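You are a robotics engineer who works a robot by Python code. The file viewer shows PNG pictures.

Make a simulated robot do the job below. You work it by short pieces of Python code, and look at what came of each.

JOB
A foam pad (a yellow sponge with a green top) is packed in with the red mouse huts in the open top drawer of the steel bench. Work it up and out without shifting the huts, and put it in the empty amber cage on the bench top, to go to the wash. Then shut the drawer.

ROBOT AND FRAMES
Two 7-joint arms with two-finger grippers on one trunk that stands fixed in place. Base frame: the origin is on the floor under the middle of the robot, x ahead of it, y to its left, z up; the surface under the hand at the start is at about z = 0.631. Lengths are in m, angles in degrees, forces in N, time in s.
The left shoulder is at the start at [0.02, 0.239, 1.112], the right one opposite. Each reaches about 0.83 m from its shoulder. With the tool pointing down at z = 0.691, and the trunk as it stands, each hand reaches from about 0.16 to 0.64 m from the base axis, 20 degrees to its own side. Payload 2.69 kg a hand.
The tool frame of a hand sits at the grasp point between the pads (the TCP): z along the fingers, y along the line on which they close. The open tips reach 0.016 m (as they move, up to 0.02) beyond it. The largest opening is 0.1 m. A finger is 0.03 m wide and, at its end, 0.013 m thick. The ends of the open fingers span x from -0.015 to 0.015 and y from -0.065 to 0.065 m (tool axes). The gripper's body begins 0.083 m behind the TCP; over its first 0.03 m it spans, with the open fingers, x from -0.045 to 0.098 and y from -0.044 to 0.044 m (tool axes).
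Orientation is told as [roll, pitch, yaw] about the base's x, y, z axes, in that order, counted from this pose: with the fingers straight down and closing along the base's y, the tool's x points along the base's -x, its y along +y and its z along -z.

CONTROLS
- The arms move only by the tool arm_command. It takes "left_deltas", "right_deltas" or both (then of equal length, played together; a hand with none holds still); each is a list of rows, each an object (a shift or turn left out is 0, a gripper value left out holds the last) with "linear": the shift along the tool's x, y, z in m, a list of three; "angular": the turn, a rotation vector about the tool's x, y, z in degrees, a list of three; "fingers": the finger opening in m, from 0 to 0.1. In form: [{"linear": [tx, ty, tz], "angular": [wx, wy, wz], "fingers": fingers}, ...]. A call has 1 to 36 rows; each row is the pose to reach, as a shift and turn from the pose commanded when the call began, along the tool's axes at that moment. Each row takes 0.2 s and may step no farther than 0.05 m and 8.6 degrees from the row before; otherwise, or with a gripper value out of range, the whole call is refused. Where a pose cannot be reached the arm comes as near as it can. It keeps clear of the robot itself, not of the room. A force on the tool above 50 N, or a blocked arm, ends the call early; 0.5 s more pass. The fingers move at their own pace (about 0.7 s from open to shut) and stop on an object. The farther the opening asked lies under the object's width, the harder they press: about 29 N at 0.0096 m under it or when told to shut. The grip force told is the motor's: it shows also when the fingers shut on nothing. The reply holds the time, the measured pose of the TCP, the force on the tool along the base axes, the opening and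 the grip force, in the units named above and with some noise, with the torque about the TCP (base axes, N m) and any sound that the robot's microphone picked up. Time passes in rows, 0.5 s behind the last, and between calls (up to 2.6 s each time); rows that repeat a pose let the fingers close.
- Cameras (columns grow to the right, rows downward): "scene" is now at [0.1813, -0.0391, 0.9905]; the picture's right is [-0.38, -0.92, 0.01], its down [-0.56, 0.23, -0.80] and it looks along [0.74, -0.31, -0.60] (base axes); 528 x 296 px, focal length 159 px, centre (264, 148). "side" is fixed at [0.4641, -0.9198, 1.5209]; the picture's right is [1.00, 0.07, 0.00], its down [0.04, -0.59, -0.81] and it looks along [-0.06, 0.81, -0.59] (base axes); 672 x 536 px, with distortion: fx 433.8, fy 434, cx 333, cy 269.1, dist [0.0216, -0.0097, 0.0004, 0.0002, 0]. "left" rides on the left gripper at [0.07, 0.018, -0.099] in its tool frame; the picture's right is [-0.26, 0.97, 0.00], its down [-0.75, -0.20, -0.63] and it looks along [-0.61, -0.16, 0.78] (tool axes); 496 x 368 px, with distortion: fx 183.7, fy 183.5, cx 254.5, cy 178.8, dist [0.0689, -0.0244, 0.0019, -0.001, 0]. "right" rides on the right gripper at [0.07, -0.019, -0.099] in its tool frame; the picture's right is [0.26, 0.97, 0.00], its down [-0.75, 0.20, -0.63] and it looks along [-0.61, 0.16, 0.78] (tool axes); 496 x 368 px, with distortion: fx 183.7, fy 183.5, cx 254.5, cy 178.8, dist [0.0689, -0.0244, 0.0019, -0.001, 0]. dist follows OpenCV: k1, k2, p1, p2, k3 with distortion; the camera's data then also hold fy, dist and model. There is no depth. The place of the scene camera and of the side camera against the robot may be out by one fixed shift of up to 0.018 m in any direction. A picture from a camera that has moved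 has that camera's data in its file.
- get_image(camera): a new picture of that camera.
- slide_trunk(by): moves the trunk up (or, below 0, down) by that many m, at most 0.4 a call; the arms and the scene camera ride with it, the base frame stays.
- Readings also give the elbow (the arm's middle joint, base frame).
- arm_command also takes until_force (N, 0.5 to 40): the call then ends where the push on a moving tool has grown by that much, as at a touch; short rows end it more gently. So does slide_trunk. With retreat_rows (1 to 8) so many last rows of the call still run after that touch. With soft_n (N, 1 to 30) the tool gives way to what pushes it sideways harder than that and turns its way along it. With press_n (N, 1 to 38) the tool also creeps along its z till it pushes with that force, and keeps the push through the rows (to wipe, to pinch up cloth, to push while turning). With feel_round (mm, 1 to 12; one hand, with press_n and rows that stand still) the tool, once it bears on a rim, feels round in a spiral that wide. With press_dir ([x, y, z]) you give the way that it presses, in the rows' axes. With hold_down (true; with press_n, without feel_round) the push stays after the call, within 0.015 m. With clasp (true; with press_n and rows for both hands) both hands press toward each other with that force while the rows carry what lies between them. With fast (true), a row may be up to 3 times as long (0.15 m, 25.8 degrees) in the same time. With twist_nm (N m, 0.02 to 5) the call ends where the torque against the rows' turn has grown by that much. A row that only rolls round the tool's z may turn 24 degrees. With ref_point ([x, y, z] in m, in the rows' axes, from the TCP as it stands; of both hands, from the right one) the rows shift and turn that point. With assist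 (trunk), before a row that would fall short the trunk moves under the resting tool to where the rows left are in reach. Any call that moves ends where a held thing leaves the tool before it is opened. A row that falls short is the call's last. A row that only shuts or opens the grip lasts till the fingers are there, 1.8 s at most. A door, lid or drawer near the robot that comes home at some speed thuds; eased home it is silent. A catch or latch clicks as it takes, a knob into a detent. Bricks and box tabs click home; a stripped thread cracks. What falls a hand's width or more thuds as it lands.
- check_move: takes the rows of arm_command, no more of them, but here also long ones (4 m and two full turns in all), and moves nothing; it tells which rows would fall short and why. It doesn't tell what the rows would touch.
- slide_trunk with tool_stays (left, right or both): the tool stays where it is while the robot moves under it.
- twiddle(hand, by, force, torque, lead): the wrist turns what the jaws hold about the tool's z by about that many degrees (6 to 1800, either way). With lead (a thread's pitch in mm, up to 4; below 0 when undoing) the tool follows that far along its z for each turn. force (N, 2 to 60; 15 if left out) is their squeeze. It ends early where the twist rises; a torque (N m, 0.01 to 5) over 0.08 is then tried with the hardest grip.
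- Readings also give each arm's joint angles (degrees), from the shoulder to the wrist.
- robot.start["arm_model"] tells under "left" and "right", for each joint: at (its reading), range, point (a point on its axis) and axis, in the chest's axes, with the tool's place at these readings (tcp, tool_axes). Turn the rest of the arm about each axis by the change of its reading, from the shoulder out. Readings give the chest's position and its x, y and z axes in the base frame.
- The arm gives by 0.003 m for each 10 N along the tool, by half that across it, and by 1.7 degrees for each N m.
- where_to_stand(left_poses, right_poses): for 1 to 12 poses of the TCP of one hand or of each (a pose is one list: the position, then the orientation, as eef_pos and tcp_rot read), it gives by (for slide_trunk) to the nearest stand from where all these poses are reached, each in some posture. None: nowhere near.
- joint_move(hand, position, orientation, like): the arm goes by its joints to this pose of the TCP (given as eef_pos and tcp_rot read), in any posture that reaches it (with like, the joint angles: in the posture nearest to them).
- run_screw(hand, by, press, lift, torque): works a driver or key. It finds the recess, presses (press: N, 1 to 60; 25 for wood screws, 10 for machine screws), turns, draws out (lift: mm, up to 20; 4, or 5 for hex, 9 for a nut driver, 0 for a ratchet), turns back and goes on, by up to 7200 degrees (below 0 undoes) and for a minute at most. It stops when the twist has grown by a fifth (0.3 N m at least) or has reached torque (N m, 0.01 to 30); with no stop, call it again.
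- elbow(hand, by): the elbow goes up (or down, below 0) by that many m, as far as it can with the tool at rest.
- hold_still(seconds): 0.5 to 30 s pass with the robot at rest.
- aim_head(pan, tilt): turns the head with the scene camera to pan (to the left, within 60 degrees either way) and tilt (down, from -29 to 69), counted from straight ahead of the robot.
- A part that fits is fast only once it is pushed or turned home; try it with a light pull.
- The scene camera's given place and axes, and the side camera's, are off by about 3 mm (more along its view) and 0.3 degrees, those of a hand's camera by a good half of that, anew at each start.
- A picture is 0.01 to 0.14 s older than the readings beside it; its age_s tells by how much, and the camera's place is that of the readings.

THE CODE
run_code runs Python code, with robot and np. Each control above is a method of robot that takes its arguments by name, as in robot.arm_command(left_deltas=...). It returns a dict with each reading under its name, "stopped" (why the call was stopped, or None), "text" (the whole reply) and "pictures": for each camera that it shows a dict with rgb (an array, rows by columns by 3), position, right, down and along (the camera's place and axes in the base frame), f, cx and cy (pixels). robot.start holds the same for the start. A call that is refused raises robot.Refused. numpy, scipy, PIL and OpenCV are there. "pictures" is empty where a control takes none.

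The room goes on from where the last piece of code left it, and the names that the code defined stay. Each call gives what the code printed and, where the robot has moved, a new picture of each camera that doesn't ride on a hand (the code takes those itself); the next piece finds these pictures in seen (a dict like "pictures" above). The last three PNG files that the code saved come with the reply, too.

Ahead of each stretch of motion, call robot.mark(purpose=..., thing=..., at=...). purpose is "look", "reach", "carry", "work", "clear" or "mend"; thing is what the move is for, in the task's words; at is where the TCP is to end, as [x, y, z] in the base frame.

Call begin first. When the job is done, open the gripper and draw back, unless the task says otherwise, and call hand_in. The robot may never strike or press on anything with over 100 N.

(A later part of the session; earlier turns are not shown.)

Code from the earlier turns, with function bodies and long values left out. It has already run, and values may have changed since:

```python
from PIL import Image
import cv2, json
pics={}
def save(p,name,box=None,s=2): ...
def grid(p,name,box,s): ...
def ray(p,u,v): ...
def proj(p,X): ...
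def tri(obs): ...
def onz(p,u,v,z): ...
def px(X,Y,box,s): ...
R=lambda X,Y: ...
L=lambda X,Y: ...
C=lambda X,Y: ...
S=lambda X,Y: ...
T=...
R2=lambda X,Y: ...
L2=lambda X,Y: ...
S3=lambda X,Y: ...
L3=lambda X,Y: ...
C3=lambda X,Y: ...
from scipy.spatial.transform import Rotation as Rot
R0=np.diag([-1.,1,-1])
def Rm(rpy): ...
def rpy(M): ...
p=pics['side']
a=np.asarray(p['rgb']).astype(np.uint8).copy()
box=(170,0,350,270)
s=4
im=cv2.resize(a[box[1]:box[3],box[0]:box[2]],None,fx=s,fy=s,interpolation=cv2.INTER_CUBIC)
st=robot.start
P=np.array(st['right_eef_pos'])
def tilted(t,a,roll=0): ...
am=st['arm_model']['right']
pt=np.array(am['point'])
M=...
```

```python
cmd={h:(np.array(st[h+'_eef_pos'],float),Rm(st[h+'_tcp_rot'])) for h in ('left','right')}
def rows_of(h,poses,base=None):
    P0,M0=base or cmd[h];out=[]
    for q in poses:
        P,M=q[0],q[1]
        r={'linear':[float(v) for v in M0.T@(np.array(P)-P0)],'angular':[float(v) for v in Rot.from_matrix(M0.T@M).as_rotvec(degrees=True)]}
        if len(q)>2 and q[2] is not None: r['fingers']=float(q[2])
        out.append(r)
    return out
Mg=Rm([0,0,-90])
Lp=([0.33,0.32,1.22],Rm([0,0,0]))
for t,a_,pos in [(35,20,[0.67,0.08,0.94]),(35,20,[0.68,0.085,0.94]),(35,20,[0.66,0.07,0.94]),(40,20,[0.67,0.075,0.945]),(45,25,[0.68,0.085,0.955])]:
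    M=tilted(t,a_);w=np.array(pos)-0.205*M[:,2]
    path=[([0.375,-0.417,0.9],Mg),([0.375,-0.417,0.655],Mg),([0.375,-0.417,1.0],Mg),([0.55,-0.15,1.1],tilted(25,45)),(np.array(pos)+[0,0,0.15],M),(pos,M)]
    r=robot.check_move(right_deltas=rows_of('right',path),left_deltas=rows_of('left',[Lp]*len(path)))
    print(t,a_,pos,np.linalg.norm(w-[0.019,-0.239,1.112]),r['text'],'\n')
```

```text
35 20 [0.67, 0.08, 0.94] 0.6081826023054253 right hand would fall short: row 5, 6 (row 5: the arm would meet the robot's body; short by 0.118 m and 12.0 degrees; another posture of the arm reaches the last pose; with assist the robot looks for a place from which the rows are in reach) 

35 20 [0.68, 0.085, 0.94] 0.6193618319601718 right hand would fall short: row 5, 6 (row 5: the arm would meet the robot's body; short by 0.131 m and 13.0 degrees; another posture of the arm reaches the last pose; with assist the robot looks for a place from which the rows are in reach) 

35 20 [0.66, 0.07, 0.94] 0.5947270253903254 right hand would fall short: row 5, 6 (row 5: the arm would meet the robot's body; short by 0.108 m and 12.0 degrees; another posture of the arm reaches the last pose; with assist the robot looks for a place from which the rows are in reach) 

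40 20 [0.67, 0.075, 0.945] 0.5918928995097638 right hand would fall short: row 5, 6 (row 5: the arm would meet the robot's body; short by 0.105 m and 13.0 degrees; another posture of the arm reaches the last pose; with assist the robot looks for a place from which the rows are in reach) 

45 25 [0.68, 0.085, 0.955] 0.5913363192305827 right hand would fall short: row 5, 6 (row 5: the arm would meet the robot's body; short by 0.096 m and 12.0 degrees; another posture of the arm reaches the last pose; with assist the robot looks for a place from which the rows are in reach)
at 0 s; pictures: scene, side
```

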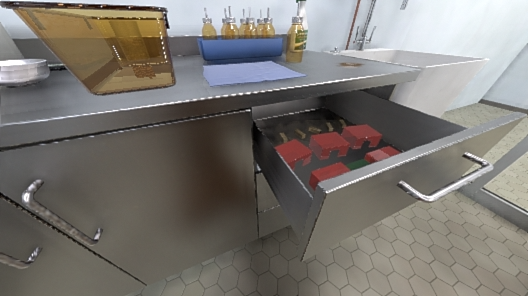

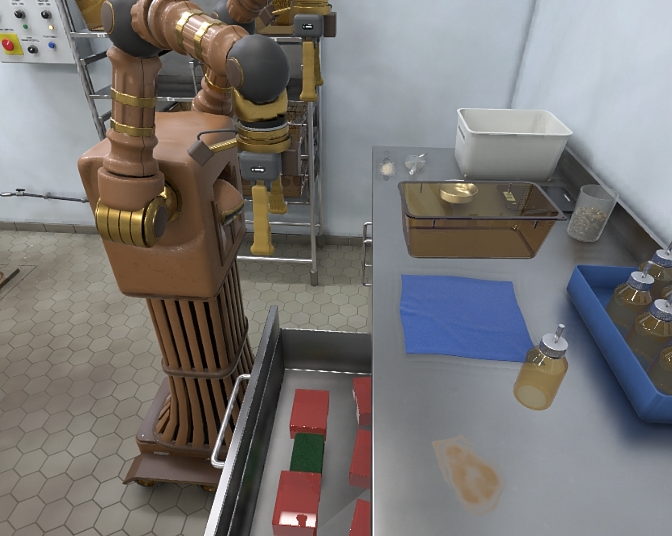

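```python
for t,a_,pos in [(35,20,[0.67,0.08,0.94]),(35,20,[0.66,0.07,0.94]),(40,20,[0.67,0.075,0.945]),(45,25,[0.68,0.085,0.955]),(40,25,[0.66,0.07,0.945]),(40,25,[0.65,0.06,0.945])]:
    M=tilted(t,a_);w=np.array(pos)-0.205*M[:,2]
    path=[([0.375,-0.417,0.9],Mg),([0.375,-0.417,0.655],Mg),([0.375,-0.417,0.9],Mg),([0.55,-0.15,0.92],tilted(25,45)),(pos,M),(np.array(pos)+[0,0,0.05],M),(np.array(pos)+[0,0,0.1],M)]
    r=robot.check_move(right_deltas=rows_of('right',path))
    print(t,a_,pos,np.linalg.norm(w-[0.019,-0.239,1.112]),r['text'],robot.where_to_stand(right_poses=[pos+list(rpy(M))])['text'],'\n')
print(r.keys())
```

```text
35 20 [0.67, 0.08, 0.94] 0.6081826023054253 right hand would fall short: row 5, 6, 7 (row 5: the arm would meet the robot's body; short by 0.202 m and 22.0 degrees; another posture of the arm reaches the last pose; with assist the robot looks for a place from which the rows are in reach) by: None 

35 20 [0.66, 0.07, 0.94] 0.5947270253903254 right hand would fall short: row 5, 6, 7 (row 5: the arm would meet the other arm; short by 0.194 m and 22.0 degrees; another posture of the arm reaches the last pose; with assist the robot looks for a place from which the rows are in reach) by: None 

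40 20 [0.67, 0.075, 0.945] 0.5918928995097638 right hand would fall short: row 5, 6, 7 (row 5: the arm would meet the other arm; short by 0.189 m and 23.0 degrees; another posture of the arm reaches the last pose; with assist the robot looks for a place from which the rows are in reach) by: 0.0 

45 25 [0.68, 0.085, 0.955] 0.5913363192305827 right hand would fall short: row 5, 6, 7 (row 5: the arm would meet the other arm; short by 0.179 m and 21.0 degrees; another posture of the arm reaches the last pose; with assist the robot looks for a place from which the rows are in reach) by: 0.0 

40 25 [0.66, 0.07, 0.945] 0.5799186390573072 right hand would fall short: row 5, 6, 7 (row 5: the arm would meet the other arm; short by 0.175 m and 20.0 degrees; another posture of the arm reaches the last pose; with assist the robot looks for a place from which the rows are in reach) by: 0.0 

40 25 [0.65, 0.06, 0.945] 0.5665756069928256 right hand would fall short: row 5, 6, 7 (row 5: the arm would meet the other arm; short by 0.162 m and 19.0 degrees; another posture of the arm reaches the last pose; with assist the robot looks for a place from which the rows are in reach) by: 0.0 

dict_keys(['stopped', 'text', 'right hand would fall short', 'pictures'])
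at 0 s; pictures: scene, side
```

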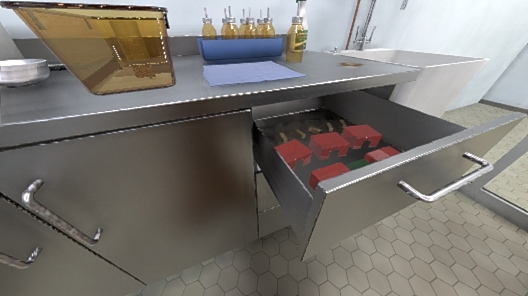

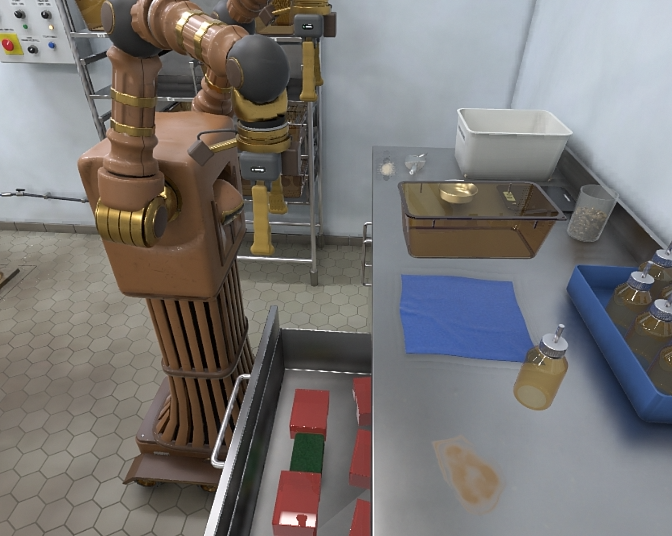

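```python
def chk(path,Lp=Lp):
    return robot.check_move(right_deltas=rows_of('right',path),left_deltas=rows_of('left',[Lp]*len(path)))['text']
for t,a_,pos in [(35,20,[0.67,0.08,0.94]),(35,20,[0.66,0.07,0.94]),(40,20,[0.67,0.075,0.945]),(45,25,[0.68,0.085,0.955]),(40,25,[0.66,0.07,0.945]),(40,25,[0.65,0.06,0.945])]:
    M=tilted(t,a_);w=np.array(pos)-0.205*M[:,2]
    path=[([0.375,-0.417,0.9],Mg),([0.375,-0.417,0.655],Mg),([0.375,-0.417,0.9],Mg),([0.55,-0.15,0.92],tilted(25,45)),(pos,M),(np.array(pos)+[0,0,0.05],M),(np.array(pos)+[0,0,0.1],M),(np.array(pos)+[0,0,0.14],M)]
    print(t,a_,pos,np.linalg.norm(w-[0.019,-0.239,1.112]),chk(path),'\n')
```

```text
35 20 [0.67, 0.08, 0.94] 0.6081826023054253 right hand would fall short: row 5, 6, 7, 8 (row 5: the arm would meet the robot's body; short by 0.161 m and 17.0 degrees; another posture of the arm reaches the last pose; with assist the robot looks for a place from which the rows are in reach) 

35 20 [0.66, 0.07, 0.94] 0.5947270253903254 right hand would fall short: row 5, 6, 7, 8 (row 5: the arm would meet the robot's body; short by 0.161 m and 18.0 degrees; another posture of the arm reaches the last pose; with assist the robot looks for a place from which the rows are in reach) 

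40 20 [0.67, 0.075, 0.945] 0.5918928995097638 right hand would fall short: row 5, 6, 7, 8 (row 5: the arm would meet the robot's body; short by 0.138 m and 17.0 degrees; another posture of the arm reaches the last pose; with assist the robot looks for a place from which the rows are in reach) 

45 25 [0.68, 0.085, 0.955] 0.5913363192305827 right hand would fall short: row 5, 6, 7, 8 (row 5: the arm would meet the robot's body; short by 0.121 m and 14.0 degrees; another posture of the arm reaches the last pose; with assist the robot looks for a place from which the rows are in reach) 

40 25 [0.66, 0.07, 0.945] 0.5799186390573072 right hand would fall short: row 5, 6, 7, 8 (row 5: the arm would meet the robot's body; short by 0.13 m and 14.0 degrees; another posture of the arm reaches the last pose; with assist the robot looks for a place from which the rows are in reach) 

40 25 [0.65, 0.06, 0.945] 0.5665756069928256 right hand would fall short: row 5, 6, 7, 8 (row 5: the arm would meet the robot's body; short by 0.105 m and 12.0 degrees; another posture of the arm reaches the last pose; with assist the robot looks for a place from which the rows are in reach)
at 0 s; pictures: scene, side
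```

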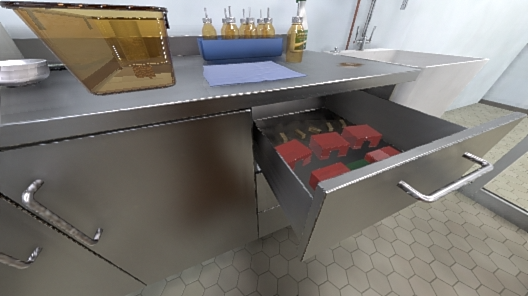

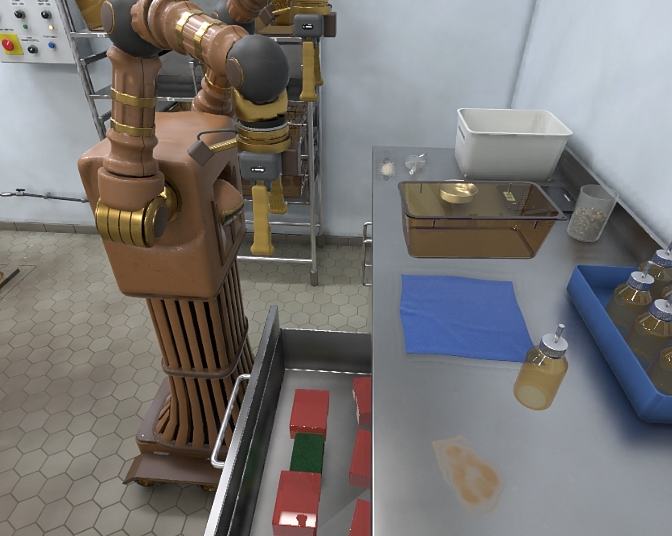

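```python
from scipy.optimize import least_squares, minimize
chestP=np.array(st['chest position']);chestM=np.array(st['chest axes']).T
def fk(h,q,cP=None,cM=None):
    cP=chestP if cP is None else cP; cM=chestM if cM is None else cM
    am=st['arm_model'][h];Rr=np.eye(3);tt=np.zeros(3);pts=[]
    for i in range(7):
        p=np.array(am['point'][i]);ax=np.array(am['axis'][i]);ax=ax/np.linalg.norm(ax)
        pts.append(Rr@p+tt)
        Ri=Rot.from_rotvec(ax*np.radians(q[i]-am['at'][i])).as_matrix()
        tt=tt+Rr@(p-Ri@p);Rr=Rr@Ri
    P=Rr@np.array(am['tcp'])+tt;M=Rr@np.array(am['tool_axes']).T
    return cP+cM@P,cM@M,np.array([cP+cM@p for p in pts])
for h in ('left','right'):
    P,M,pts=fk(h,st[h+'_joint angles']);print(h,P,st[h+'_eef_pos'],rpy(M),pts[3],st[h+'_elbow'])
    P,M,pts=fk(h,st[h+'_joint angles'],cM=chestM.T);print(h,P,st[h+'_eef_pos'],rpy(M),pts[3],st[h+'_elbow'])
for d in (0.585,0.595,0.60,0.605,0.61):
    M=tilted(20,0);w=np.array([0.019+d,0.239,1.112]);pos=list(w+0.205*M[:,2])
    print(d,robot.where_to_stand(left_poses=[[float(v) for v in pos+list(rpy(M))]])['text'])
```

```text
left [ 0.3378 -0.0585  1.3182] [0.3617, -0.0586, 1.312] [ 0.0781 -0.8921  0.0378] [0.1454 0.1304 1.3896] [0.1452, 0.1302, 1.3885]
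left [ 0.3305 -0.0586  1.3291] [0.3617, -0.0586, 1.312] [ 0.0717 -2.863   0.0035] [0.1358 0.1304 1.3938] [0.1452, 0.1302, 1.3885]
right [ 0.314  -0.3867  1.204 ] [0.3351, -0.388, 1.1976] [ 0.1164 -0.0921  0.0051] [ 0.0867 -0.1933  1.4252] [0.0835, -0.1952, 1.4259]
right [ 0.3105 -0.3869  1.2142] [0.3351, -0.388, 1.1976] [ 0.1111 -2.0631 -0.0293] [ 0.0757 -0.1933  1.4274] [0.0835, -0.1952, 1.4259]
0.585 by: 0.0
0.595 by: None
0.6 by: None
0.605 by: None
0.61 by: None
at 0 s; pictures: scene, side
```

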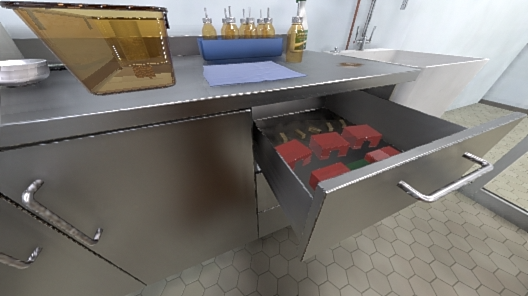

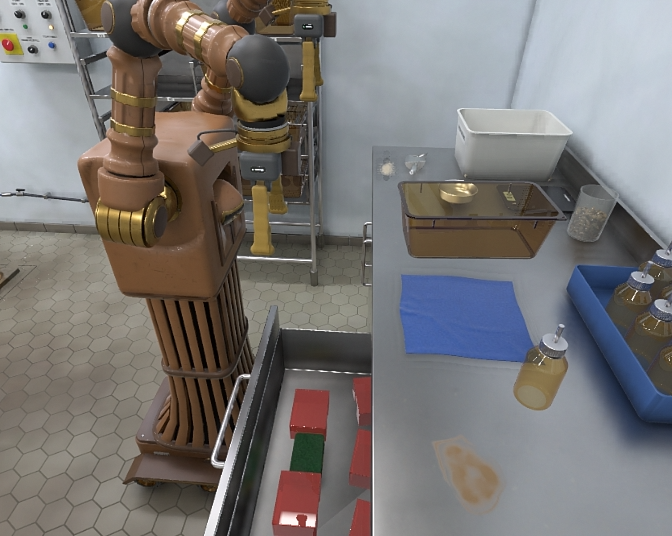

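```python
for d in (0.595,0.605,0.615,0.625,0.64):
    M=Rm([0,-20,0]);w=np.array([0.019+d,0.239,1.112]);pos=w+0.205*M[:,2]
    print(d,robot.check_move(left_deltas=rows_of('left',[([0.45,0.24,1.05],Rm([0,0,0])),(pos,M)]))['text'])
print('elbow px',proj(pics['side'],st['right_elbow']),'shoulder px',proj(pics['side'],[0.02,-0.239,1.112]))
def swivel(pts,h='right'):
    s,e,w=pts[1],pts[3],pts[5];n=(w-s)/np.linalg.norm(w-s)
    up=np.array([0,0,1.]);up-=n*(up@n);up/=np.linalg.norm(up);out=np.cross(n,up)*(1 if h=='right' else -1)
    return np.degrees(np.arctan2((e-s)@out,(e-s)@up))
def ik(h,P,M,sw,q0):
    def f(q):
        p,m,pts=fk(h,q)
        return np.r_[(p-P)*100,Rot.from_matrix(m@M.T).as_rotvec()*30,(swivel(pts,h)-sw)*0.05]
    r=least_squares(f,q0);return r.x,r.cost
q0=np.array(st['right_joint angles']);print('swivel now',swivel(fk('right',q0)[2]))
for sw in (30,50,70,90):
    q=q0
    print('sw',sw)
    for P,M in [([0.36,-0.40,1.1],Rm([0,0,-45])),([0.375,-0.417,0.95],Mg),([0.375,-0.417,0.655],Mg),([0.375,-0.417,0.95],Mg),([0.55,-0.15,1.1],tilted(25,45)),([0.68,0.085,1.1],tilted(45,25)),([0.69,0.09,0.965],tilted(45,25))]:
        q,c=ik('right',np.array(P),M,sw,q);print('  ',P,q.round(0),round(c,3),fk('right',q)[2][3])
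```

```text
0.595 every row is in reach
0.605 every row is in reach
0.615 every row is in reach
0.625 every row is in reach
0.64 left hand would fall short: row 2 (row 2: the arm is stretched; short by 0.019 m and 1.0 degrees; no clear posture reaches the last pose from here; it does with the tool turned by [0.0, -30.0, 0.0] degrees about the base axes; with assist the robot looks for a place from which the rows are in reach)
elbow px [[117.6993  27.9812]] shoulder px [[123.2721 221.8139]]
swivel now -19.00909781116215
sw 30
   [0.36, -0.4, 1.1] [175.  28.  -7. 105. -29. -68.  46.] 0.0 [ 0.0741 -0.3909  1.3924]
   [0.375, -0.417, 0.95] [159.  36.  -8. 111. -43. -47.  99.] 0.0 [ 0.141  -0.433   1.3405]
   [0.375, -0.417, 0.655] [101.  47.  17.  93. -79. -26. 124.] 0.0 [ 0.2482 -0.4674  1.1261]
   [0.375, -0.417, 0.95] [159.  36.  -8. 111. -43. -47.  99.] 0.0 [ 0.141  -0.433   1.3405]
   [0.55, -0.15, 1.1] [145.  17.  27.  84. -18. -49. 154.] 0.0 [ 0.2185 -0.3195  1.354 ]
   [0.68, 0.085, 1.1] [119. -14.  41.  38. -41. -42. 197.] 0.0 [ 0.2988 -0.1405  1.2422]
   [0.69, 0.09, 0.965] [107. -16.  36.  41. -50. -29. 205.] 0.0 [ 0.3182 -0.1348  1.1796]
sw 50
   [0.36, -0.4, 1.1] [175.  43.   6. 105. -44. -78.  60.] 0.0 [ 0.0691 -0.4556  1.3471]
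   [0.375, -0.417, 0.95] [159.  52.   4. 111. -61. -61. 112.] 0.0 [ 0.1177 -0.4922  1.2877]
   [0.375, -0.417, 0.655] [ 89.  59.  41.  93. -94. -40. 126.] 0.0 [ 0.2022 -0.5049  1.0877]
   [0.375, -0.417, 0.95] [159.  52.   4. 111. -61. -61. 112.] 0.0 [ 0.1177 -0.4922  1.2877]
   [0.55, -0.15, 1.1] [137.  27.  45.  84. -42. -56. 169.] 0.0 [ 0.2356 -0.3677  1.3154]
   [0.68, 0.085, 1.1] [114. -10.  59.  38. -64. -47. 203.] 0.0 [ 0.3105 -0.1561  1.2265]
   [0.69, 0.09, 0.965] [102. -11.  54.  41. -74. -35. 211.] 0.0 [ 0.3276 -0.1538  1.1619]
sw 70
   [0.36, -0.4, 1.1] [169.  58.  23. 105. -57. -91.  70.] 0.0 [ 0.0805 -0.5048  1.2861]
   [0.375, -0.417, 0.95] [152.  68.  23. 111. -74. -77. 119.] 0.0 [ 0.1061 -0.5327  1.2165]
   [0.375, -0.417, 0.655] [  63.   66.   79.   93. -105.  -55.  123.] 0.0 [ 0.1571 -0.5218  1.036 ]
   [0.375, -0.417, 0.95] [152.  68.  23. 111. -74. -77. 119.] 0.0 [ 0.1061 -0.5327  1.2165]
   [0.55, -0.15, 1.1] [125.  34.  67.  84. -61. -67. 179.] 0.0 [ 0.2567 -0.3986  1.2633]
   [0.68, 0.085, 1.1] [108.  -8.  78.  38. -85. -54. 205.] 0.0 [ 0.3204 -0.1653  1.2053]
   [0.69, 0.09, 0.965] [ 96.  -8.  72.  41. -94. -42. 213.] 0.0 [ 0.3337 -0.1662  1.138 ]
sw 90
   [0.36, -0.4, 1.1] [ 147.   70.   56.  105.  -67. -105.   78.] 0.0 [ 0.1067 -0.5324  1.2167]
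   [0.375, -0.417, 0.95] [110.  79.  76. 111. -85. -93. 122.] 0.0 [ 0.1075 -0.5495  1.1355]
   [0.375, -0.417, 0.655] [  31.   63.  122.   93. -115.  -69.  117.] 0.0 [ 0.1183 -0.5161  0.9772]
   [0.375, -0.417, 0.95] [-250.   79.  436.  111.  -85.  -93.  122.] 0.0 [ 0.1075 -0.5495  1.1355]
   [0.55, -0.15, 1.1] [-251.   37.  451.   84.  -77.  -80.  184.] 0.0 [ 0.2792 -0.4084  1.2041]
   [0.68, 0.085, 1.1] [-258.   -8.  456.   38. -103.  -60.  204.] 0.0 [ 0.3272 -0.1668  1.1812]
   [0.69, 0.09, 0.965] [-270.   -7.  450.   41. -111.  -49.  210.] 0.0 [ 0.3357 -0.1705  1.1108]
at 0 s; pictures: scene, side
```

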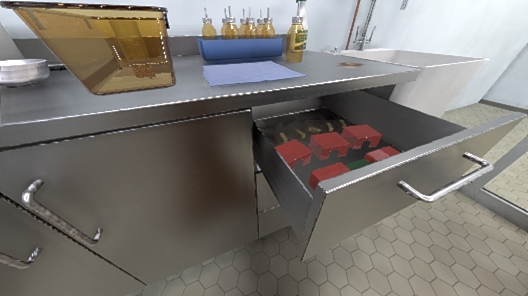

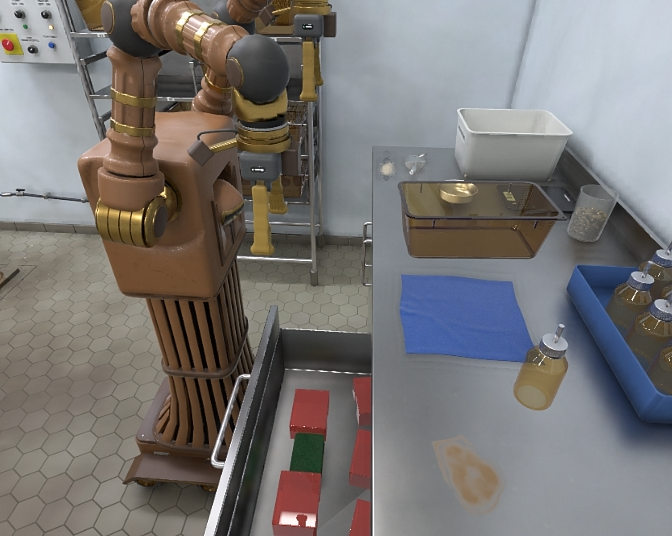

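```python
Mg=Rm([0,0,90])
for t,a_,pos in [(40,22,[0.69,0.09,0.95]),(35,20,[0.67,0.08,0.94]),(35,20,[0.66,0.07,0.94]),(40,20,[0.67,0.075,0.945]),(45,25,[0.68,0.085,0.955]),(40,25,[0.66,0.07,0.945])]:
    M=tilted(t,a_);w=np.array(pos)-0.205*M[:,2]
    path=[([0.375,-0.417,0.85],Mg),([0.375,-0.417,0.655],Mg),([0.375,-0.417,0.96],Mg),([0.53,-0.17,1.08],tilted(22,-30)),(np.array(pos)+[0,0,0.14],M),(np.array(pos)+[0,0,0.07],M),(pos,M)]
    print(t,a_,pos,np.linalg.norm(w-[0.019,-0.239,1.112]),chk(path),'\n')
```

```text
40 22 [0.69, 0.09, 0.95] 0.6159781993720636 right hand would fall short: row 5, 6, 7 (row 5: the arm is stretched; short by 0.218 m and 219.0 degrees; another posture of the arm reaches the last pose; with assist the robot looks for a place from which the rows are in reach) 

35 20 [0.67, 0.08, 0.94] 0.6081826023054253 right hand would fall short: row 5, 6, 7 (row 5: the arm is stretched; short by 0.194 m and 209.0 degrees; another posture of the arm reaches the last pose; with assist the robot looks for a place from which the rows are in reach) 

35 20 [0.66, 0.07, 0.94] 0.5947270253903254 right hand would fall short: row 5, 6, 7 (row 5: the arm is stretched; short by 0.181 m and 205.0 degrees; another posture of the arm reaches the last pose; with assist the robot looks for a place from which the rows are in reach) 

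40 20 [0.67, 0.075, 0.945] 0.5918928995097638 right hand would fall short: row 5, 6, 7 (row 5: the arm is stretched; short by 0.194 m and 213.0 degrees; another posture of the arm reaches the last pose; with assist the robot looks for a place from which the rows are in reach) 

45 25 [0.68, 0.085, 0.955] 0.5913363192305827 right hand would fall short: row 5, 6, 7 (row 5: the arm is stretched; short by 0.212 m and 217.0 degrees; another posture of the arm reaches the last pose; with assist the robot looks for a place from which the rows are in reach) 

40 25 [0.66, 0.07, 0.945] 0.5799186390573072 right hand would fall short: row 5, 6, 7 (row 5: the arm is stretched; short by 0.185 m and 207.0 degrees; another posture of the arm reaches the last pose; with assist the robot looks for a place from which the rows are in reach)
at 0 s; pictures: scene, side
```

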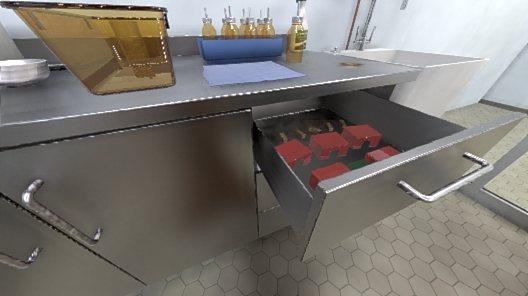

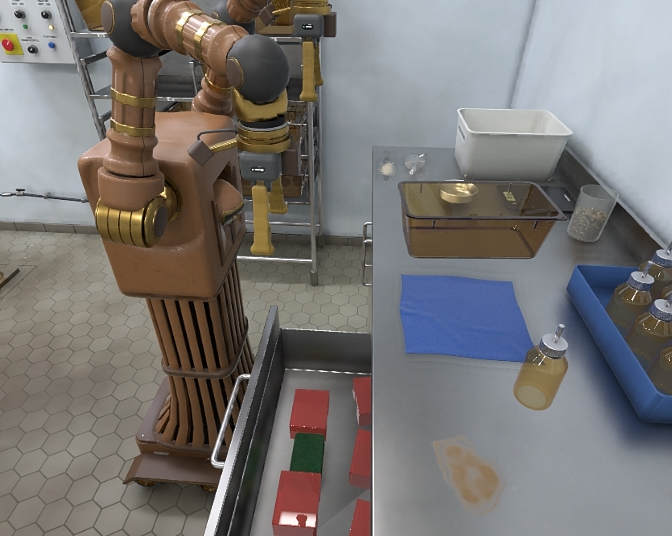

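```python
def rows_of(h,poses,base=None):
    P0,M0=base or cmd[h];out=[];prev=np.zeros(3)
    for q in poses:
        P,M=q[0],q[1]
        rv=Rot.from_matrix(M0.T@M).as_rotvec(degrees=True);n=np.linalg.norm(rv)
        if n>1:
            alt=rv*(1-360/n)
            if np.linalg.norm(alt-prev)<np.linalg.norm(rv-prev): rv=alt
        prev=rv
        r={'linear':[float(v) for v in M0.T@(np.array(P)-P0)],'angular':[float(v) for v in rv]}
        if len(q)>2 and q[2] is not None: r['fingers']=float(q[2])
        out.append(r)
    return out
for t,a_,pos in [(40,22,[0.69,0.09,0.95]),(35,20,[0.67,0.08,0.94]),(35,20,[0.66,0.07,0.94]),(40,20,[0.67,0.075,0.945]),(45,25,[0.68,0.085,0.955]),(40,25,[0.66,0.07,0.945])]:
    M=tilted(t,a_);w=np.array(pos)-0.205*M[:,2]
    path=[([0.375,-0.417,0.85],Mg),([0.375,-0.417,0.655],Mg),([0.375,-0.417,0.96],Mg),([0.53,-0.17,1.08],tilted(22,-30)),(np.array(pos)+[0,0,0.14],M),(np.array(pos)+[0,0,0.07],M),(pos,M)]
    print(t,a_,pos,np.linalg.norm(w-[0.019,-0.239,1.112]),chk(path),'\n')
```

```text
40 22 [0.69, 0.09, 0.95] 0.6159781993720636 right hand would fall short: row 5 (row 5: joint 2 at its end (1 is at the shoulder); short by 0.008 m and 1.0 degrees; another posture of the arm reaches the last pose; with assist the robot looks for a place from which the rows are in reach) 

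35 20 [0.67, 0.08, 0.94] 0.6081826023054253 every row is in reach 

35 20 [0.66, 0.07, 0.94] 0.5947270253903254 every row is in reach 

40 20 [0.67, 0.075, 0.945] 0.5918928995097638 every row is in reach 

45 25 [0.68, 0.085, 0.955] 0.5913363192305827 every row is in reach 

40 25 [0.66, 0.07, 0.945] 0.5799186390573072 every row is in reach
at 0 s; pictures: scene, side
```

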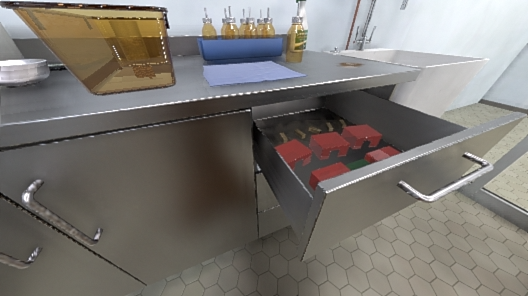

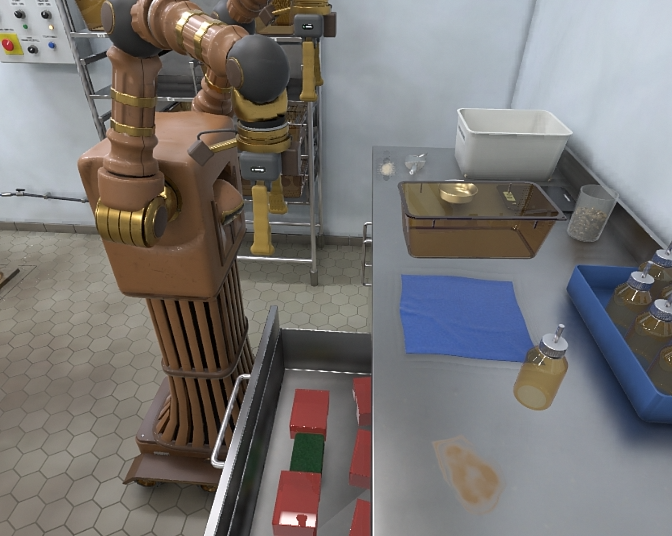

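```python
from scipy.spatial.transform import Slerp
last=None
def go(h,poses,**kw):
    global last
    r=robot.arm_command(**{h+'_deltas':rows_of(h,poses)},**kw);last=r
    if r['stopped']: cmd[h]=(np.array(r[h+'_eef_pos']),Rm(r[h+'_tcp_rot']))
    else: cmd[h]=(np.array(poses[-1][0],float),poses[-1][1])
    return r
def brief(r,h='right'):
    print('t',r['time'],'stopped',r['stopped'],'pos',r[h+'_eef_pos'],'rot',r[h+'_tcp_rot'],'F',r[h+'_wrist_force'],'T',r[h+'_wrist_torque'],'w',r[h+'_width'],'g',r[h+'_grasp_force'])
def sm(u): u=np.clip(u,0,1);return u*u*(3-2*u)
def slerp(A,B,u): return A@Rot.from_rotvec(Rot.from_matrix(A.T@B).as_rotvec()*u).as_matrix()
def img(c): return robot.get_image(camera=c)['pictures'][c]
P0,M0=cmd['right'];P1=np.array([0.375,-0.417,0.765])
N=17
poses=[(P0+(P1-P0)*sm(i/N),slerp(M0,Mg,0.5*sm(i/14)+0.5*min(1,i/14))) for i in range(1,N+1)]
print(robot.check_move(right_deltas=rows_of('right',poses))['text'])
robot.mark(purpose='reach',thing='foam pad',at=[0.375,-0.417,0.66])
r=go('right',poses);print(r['text'])
p1=img('right');save(p1,'r.png',s=2.5)
```

```text
every row is in reach
time: 4.7
left_eef_pos: [0.3617, -0.0585, 1.3118]
left_tcp_rot: [0.2, 0.1, 0.0]
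left_wrist_force: [-0.5, -0.6, -0.2]
left_wrist_torque: [0.0, -0.01, 0.02]
left_width: 0.0999
left_grasp_force: 0.0
left_joint angles: [159.5, -16.0, 44.7, 43.7, -4.7, -110.3, 45.2]
left_elbow: [0.1452, 0.1302, 1.3885]
right_eef_pos: [0.3722, -0.4179, 0.7659]
right_tcp_rot: [-0.1, 0.1, 89.8]
right_wrist_force: [-0.6, -0.4, 0.3]
right_wrist_torque: [-0.02, 0.02, 0.03]
right_width: 0.0998
right_grasp_force: 0.1
right_joint angles: [126.6, 25.3, -14.6, 110.2, -10.4, -11.6, -108.4]
right_elbow: [0.2679, -0.3834, 1.2591]
right joints allow a turn about the tool's z of: [350.0, -110.0]
trunk travel left (down, up): [-0.339, 0.351]
chest position: [0.0183, 0.0, 1.1117]
chest axes: [[0.9999, 0.0002, -0.0172], [-0.0002, 1.0, 0.0], [0.0172, 0.0, 0.9999]]
head pan, tilt: [-22.6, 36.1]
at 5 s; pictures: scene, side, r.png
```

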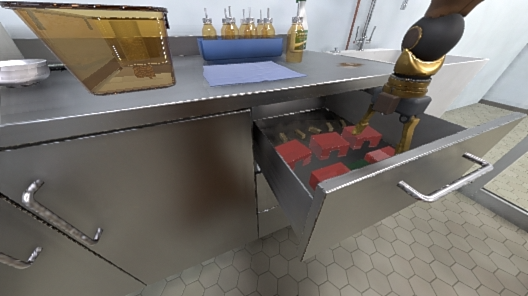

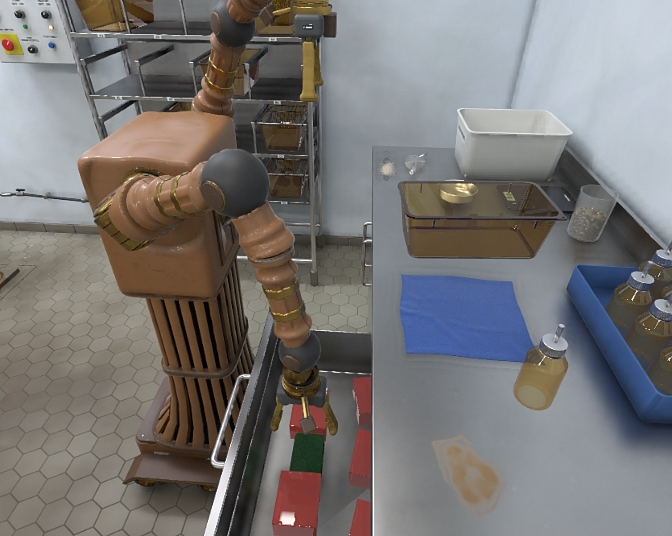

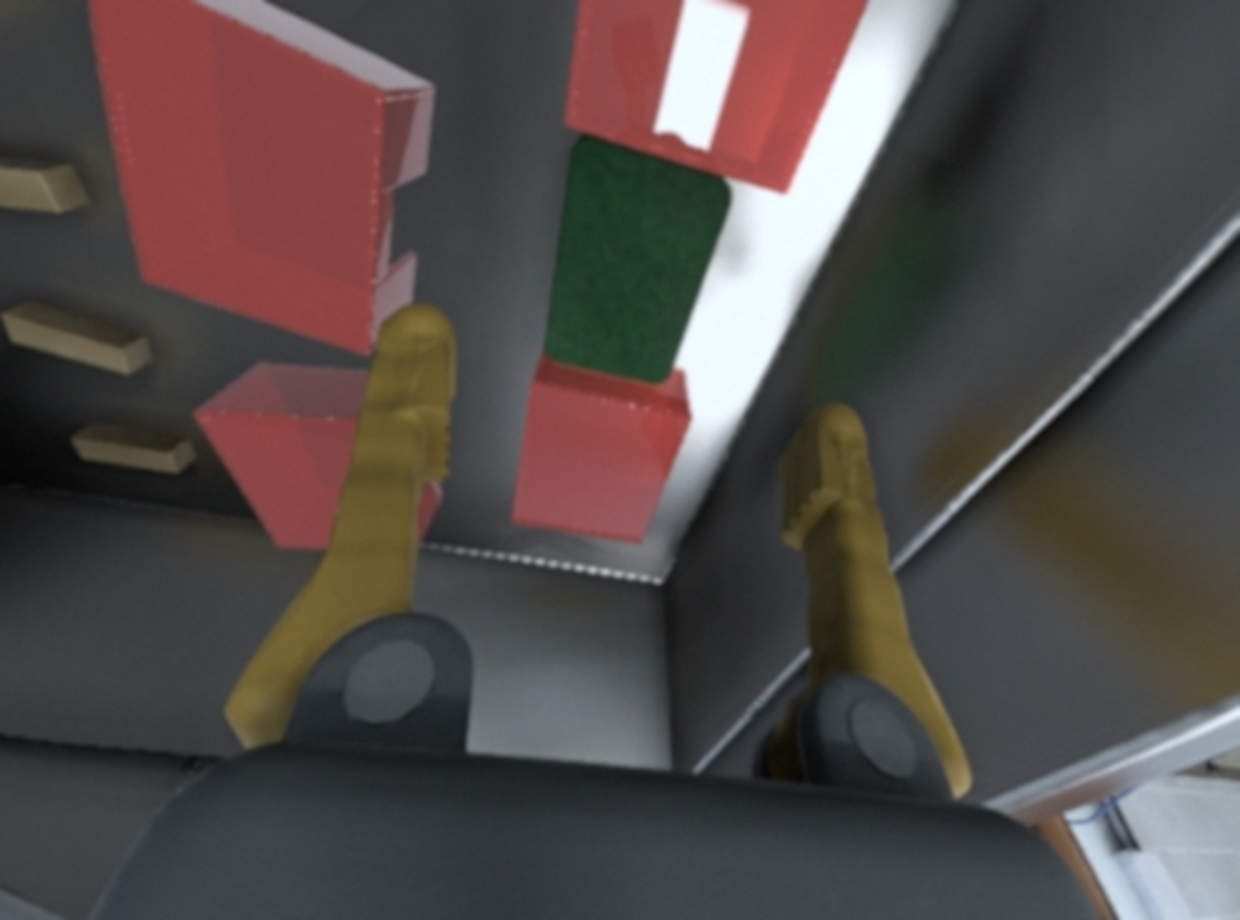

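```python
rr=robot.get_image(camera='right');p1=rr['pictures']['right'];print(rr['text'][:600]);print(p1['position'])
grid(p1,'r.png',(190,30,340,230),6)
A=lambda X,Y:(p1,*px(X,Y,(0,0),2.5))
T2={
'hutR near,+y':[A(788,194),R(440,228),L(340,351),S(365,723)],
'hutR far,+y':[A(565,125),R(422,458),L(432,517),S(525,731),C(500,335)],
'hutL near,-y':[A(691,416),R(697,317),L(519,300),S(400,541)],
'hutL near,+y':[A(642,542),R(924,381),L(712,236),S(422,396)],
'hutL far,-y':[A(533,386),R(646,520),L(606,470),S(546,550),C(403,368)],
'hutL far,+y':[A(513,522),R(858,582),L(780,416),S(557,403),C(286,406)],
'floor corner':[A(664,582),S(380,317)]
}
for k,o in T2.items(): print(k,tri(o),'  hands only',tri(o[:3]))
for z in (0.66,0.665,0.67,0.675):
    print(z,[onz(*A(*q),z)[:2] for q in [(571,160),(547,345),(729,200),(672,365),(650,153),(608,370)]])
```

```text
taken
[ 0.3919 -0.4874  0.8659]
hutR near,+y (array([ 0.3303, -0.4676,  0.6863]), [0.0037, 0.0057, 0.0039, 0.0056])   hands only (array([ 0.3312, -0.4704,  0.6771]), [0.0026, 0.0041, 0.0019])
hutR far,+y (array([ 0.409 , -0.4667,  0.6913]), [0.0025, 0.0027, 0.0017, 0.0036, 0.0015])   hands only (array([ 0.4105, -0.4686,  0.6861]), [0.0004, 0.0016, 0.0017])
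hutL near,-y (array([ 0.3318, -0.3676,  0.6868]), [0.0058, 0.0025, 0.0014, 0.007])   hands only (array([ 0.333 , -0.3693,  0.6801]), [0.0011, 0.0007, 0.0017])
hutL near,+y (array([ 0.3296, -0.2677,  0.6821]), [0.0046, 0.0047, 0.0017, 0.0078])   hands only (array([ 0.3311, -0.2689,  0.6766]), [0.0014, 0.0022, 0.0017])
hutL far,-y (array([ 0.409 , -0.3685,  0.6903]), [0.0038, 0.0029, 0.003, 0.0051, 0.0012])   hands only (array([ 0.4106, -0.3694,  0.6835]), [0.0008, 0.0017, 0.0011])
hutL far,+y (array([ 0.409 , -0.2701,  0.6876]), [0.0057, 0.0026, 0.0027, 0.0064, 0.0018])   hands only (array([ 0.4108, -0.2702,  0.6806]), [0.0004, 0.0016, 0.002])
floor corner (array([ 0.2747, -0.1377,  0.6081]), [0.0004, 0.0004])   hands only (array([ 0.2747, -0.1377,  0.6081]), [0.0004, 0.0004])
0.66 [array([ 0.4097, -0.4557]), array([ 0.4089, -0.378 ]), array([ 0.3471, -0.4584]), array([ 0.347 , -0.3832]), array([ 0.3816, -0.4654]), array([ 0.3775, -0.3722])]
0.665 [array([ 0.4093, -0.4565]), array([ 0.4085, -0.3807]), array([ 0.3482, -0.4591]), array([ 0.3481, -0.3857]), array([ 0.3818, -0.466 ]), array([ 0.3778, -0.375 ])]
0.67 [array([ 0.4089, -0.4572]), array([ 0.4081, -0.3833]), array([ 0.3493, -0.4599]), array([ 0.3492, -0.3882]), array([ 0.3821, -0.4665]), array([ 0.3782, -0.3778])]
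0.675 [array([ 0.4084, -0.458 ]), array([ 0.4077, -0.386 ]), array([ 0.3504, -0.4606]), array([ 0.3503, -0.3908]), array([ 0.3823, -0.467 ]), array([ 0.3785, -0.3806])]
at 5 s; pictures: r.png
```

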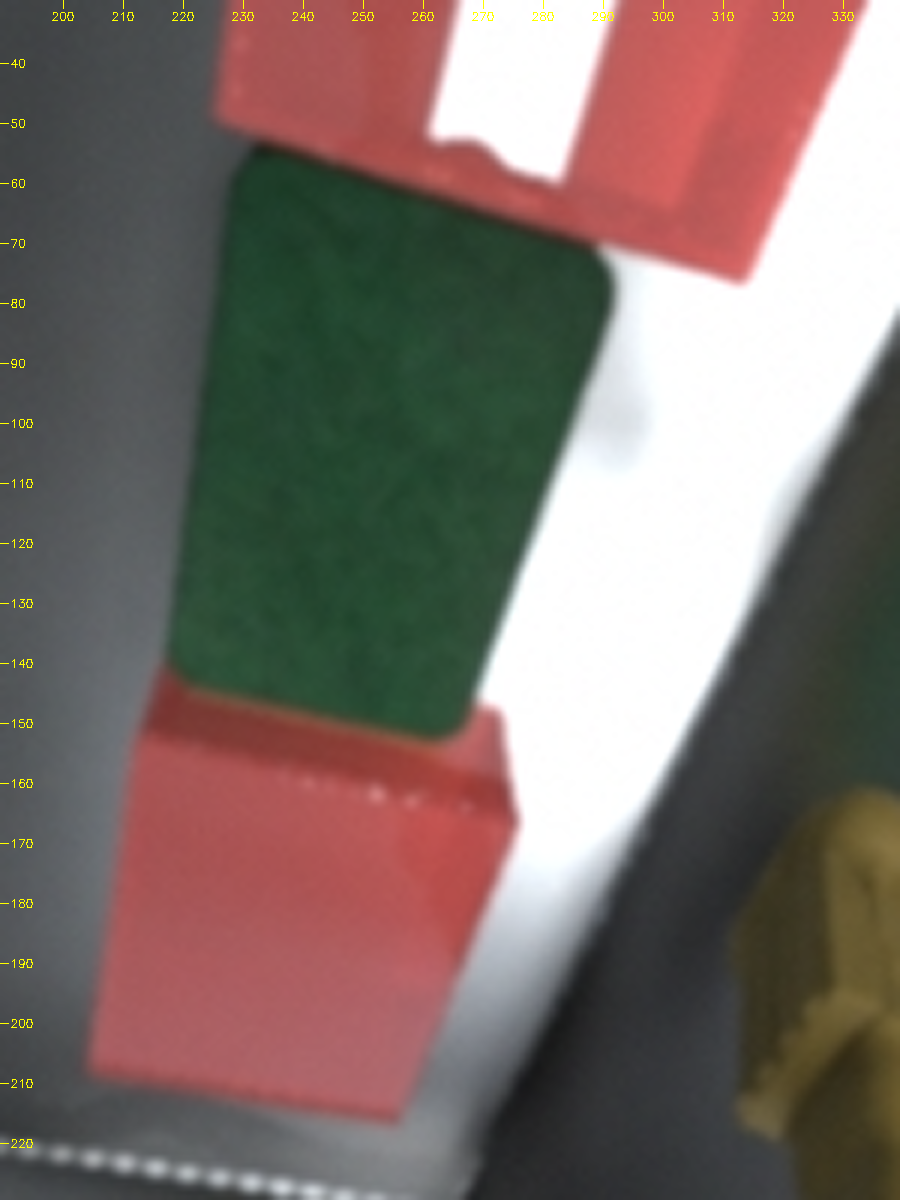

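```python
cmd['right']=(np.array([0.3728,-0.4177,0.7663]),Rm([-0.1,0.1,89.8]))
P0,M0=cmd['right'];G=np.array([0.378,-0.4192,0.657])
N=6
poses=[(np.r_[(P0+(G-P0)*sm(i/4))[:2],(P0+(G-P0)*sm(i/N))[2]],slerp(M0,Mg,sm(i/4)),0.1-0.016*sm(i/4)) for i in range(1,N+1)]
r=go('right',poses);brief(r)
p2=img('right');save(p2,'r0.png',s=2)
if not r['stopped'] and abs(r['right_wrist_force'][2])<3:
    r=go('right',[(G,Mg,0.055),(G,Mg,0.055)]);brief(r)
    p3=img('right');save(p3,'r1.png',s=2)
```

```text
t 6.3 stopped None pos [0.3788, -0.419, 0.6551] rot [0.1, 0.1, 89.9] F [-0.5, 0.5, 0.8] T [0.02, -0.01, -0.01] w 0.0837 g 0.0
t 7.3 stopped None pos [0.379, -0.4187, 0.655] rot [0.2, -0.1, 90.5] F [0.1, 0.3, 0.3] T [-0.01, 0.06, -0.01] w 0.056 g 3.4
at 7 s; pictures: scene, side, r0.png, r1.png
```

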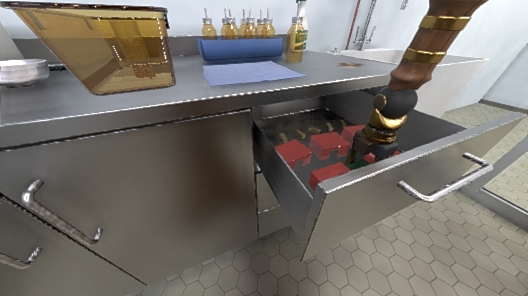

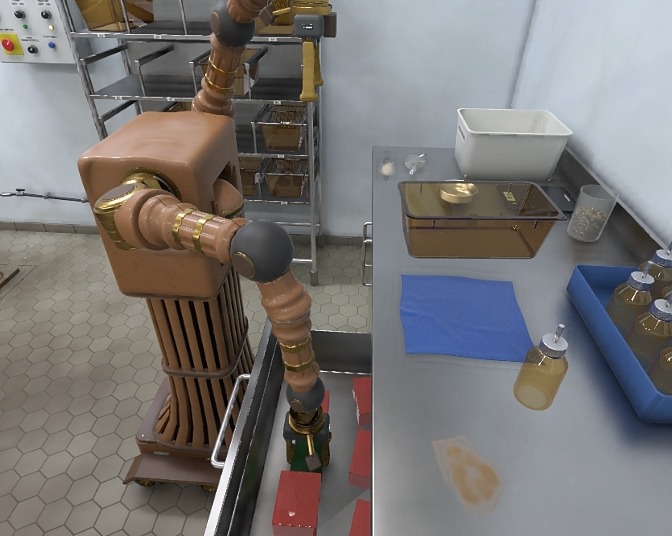

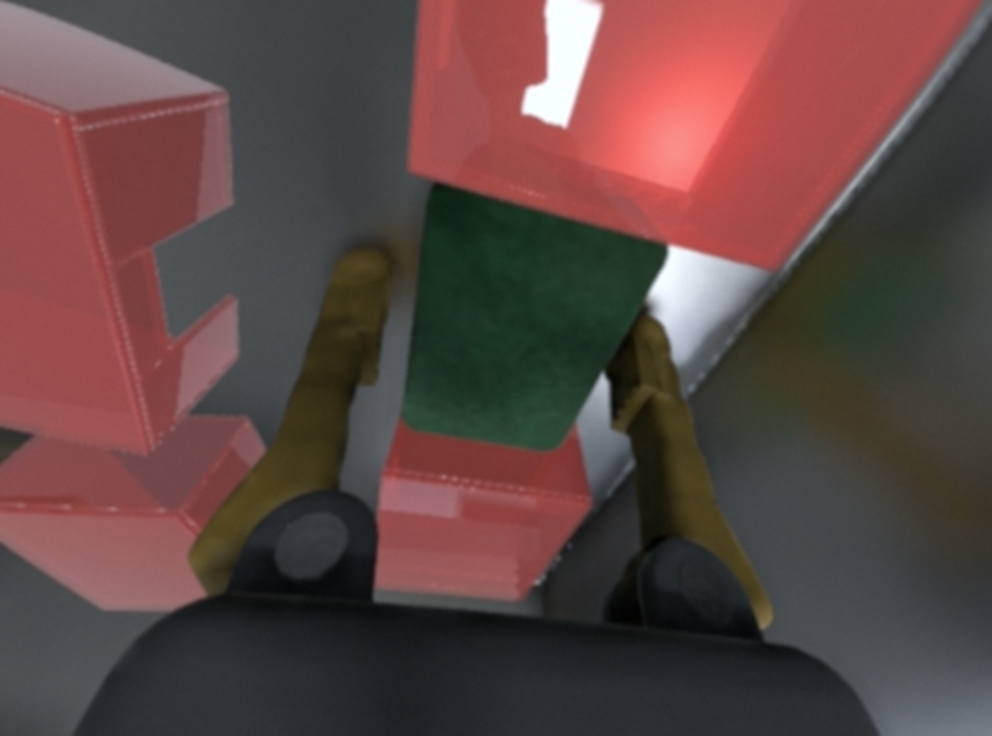

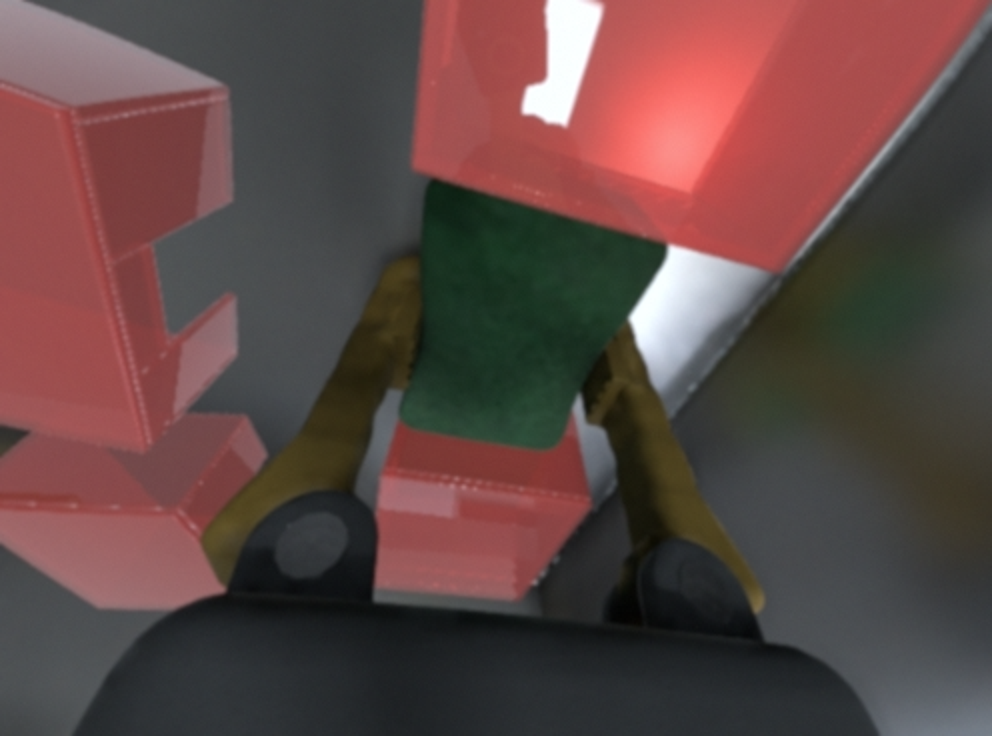

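```python
robot.mark(purpose='work',thing='foam pad',at=[0.378,-0.419,0.73])
poses=[(G,Mg,0.050)]+[(G+[0,0,dz],Mg,0.050) for dz in (0.001,0.004,0.008,0.012,0.016,0.018)]
r=go('right',poses);brief(r)
p4=img('right');save(p4,'r1.png',s=2)
s4=img('side');c4=img('scene')
def pair(a,b,box,s,name):
    x0,y0,x1,y1=box
    im=np.hstack([cv2.resize(np.asarray(p['rgb']).astype(np.uint8)[y0:y1,x0:x1],None,fx=s,fy=s,interpolation=cv2.INTER_CUBIC) for p in (a,b)])
    Image.fromarray(im).save(name)
pair(pics['side'],s4,(255,370,380,536),5,'s.png');pair(pics['scene'],c4,(270,110,410,200),5,'c.png')
```

```text
t 9.3 stopped None pos [0.3799, -0.4191, 0.6746] rot [0.3, -0.2, 90.5] F [-0.1, 0.0, -0.8] T [-0.02, -0.03, -0.04] w 0.0508 g 4.0
at 9 s; pictures: scene, side, r1.png, s.png, c.png
```

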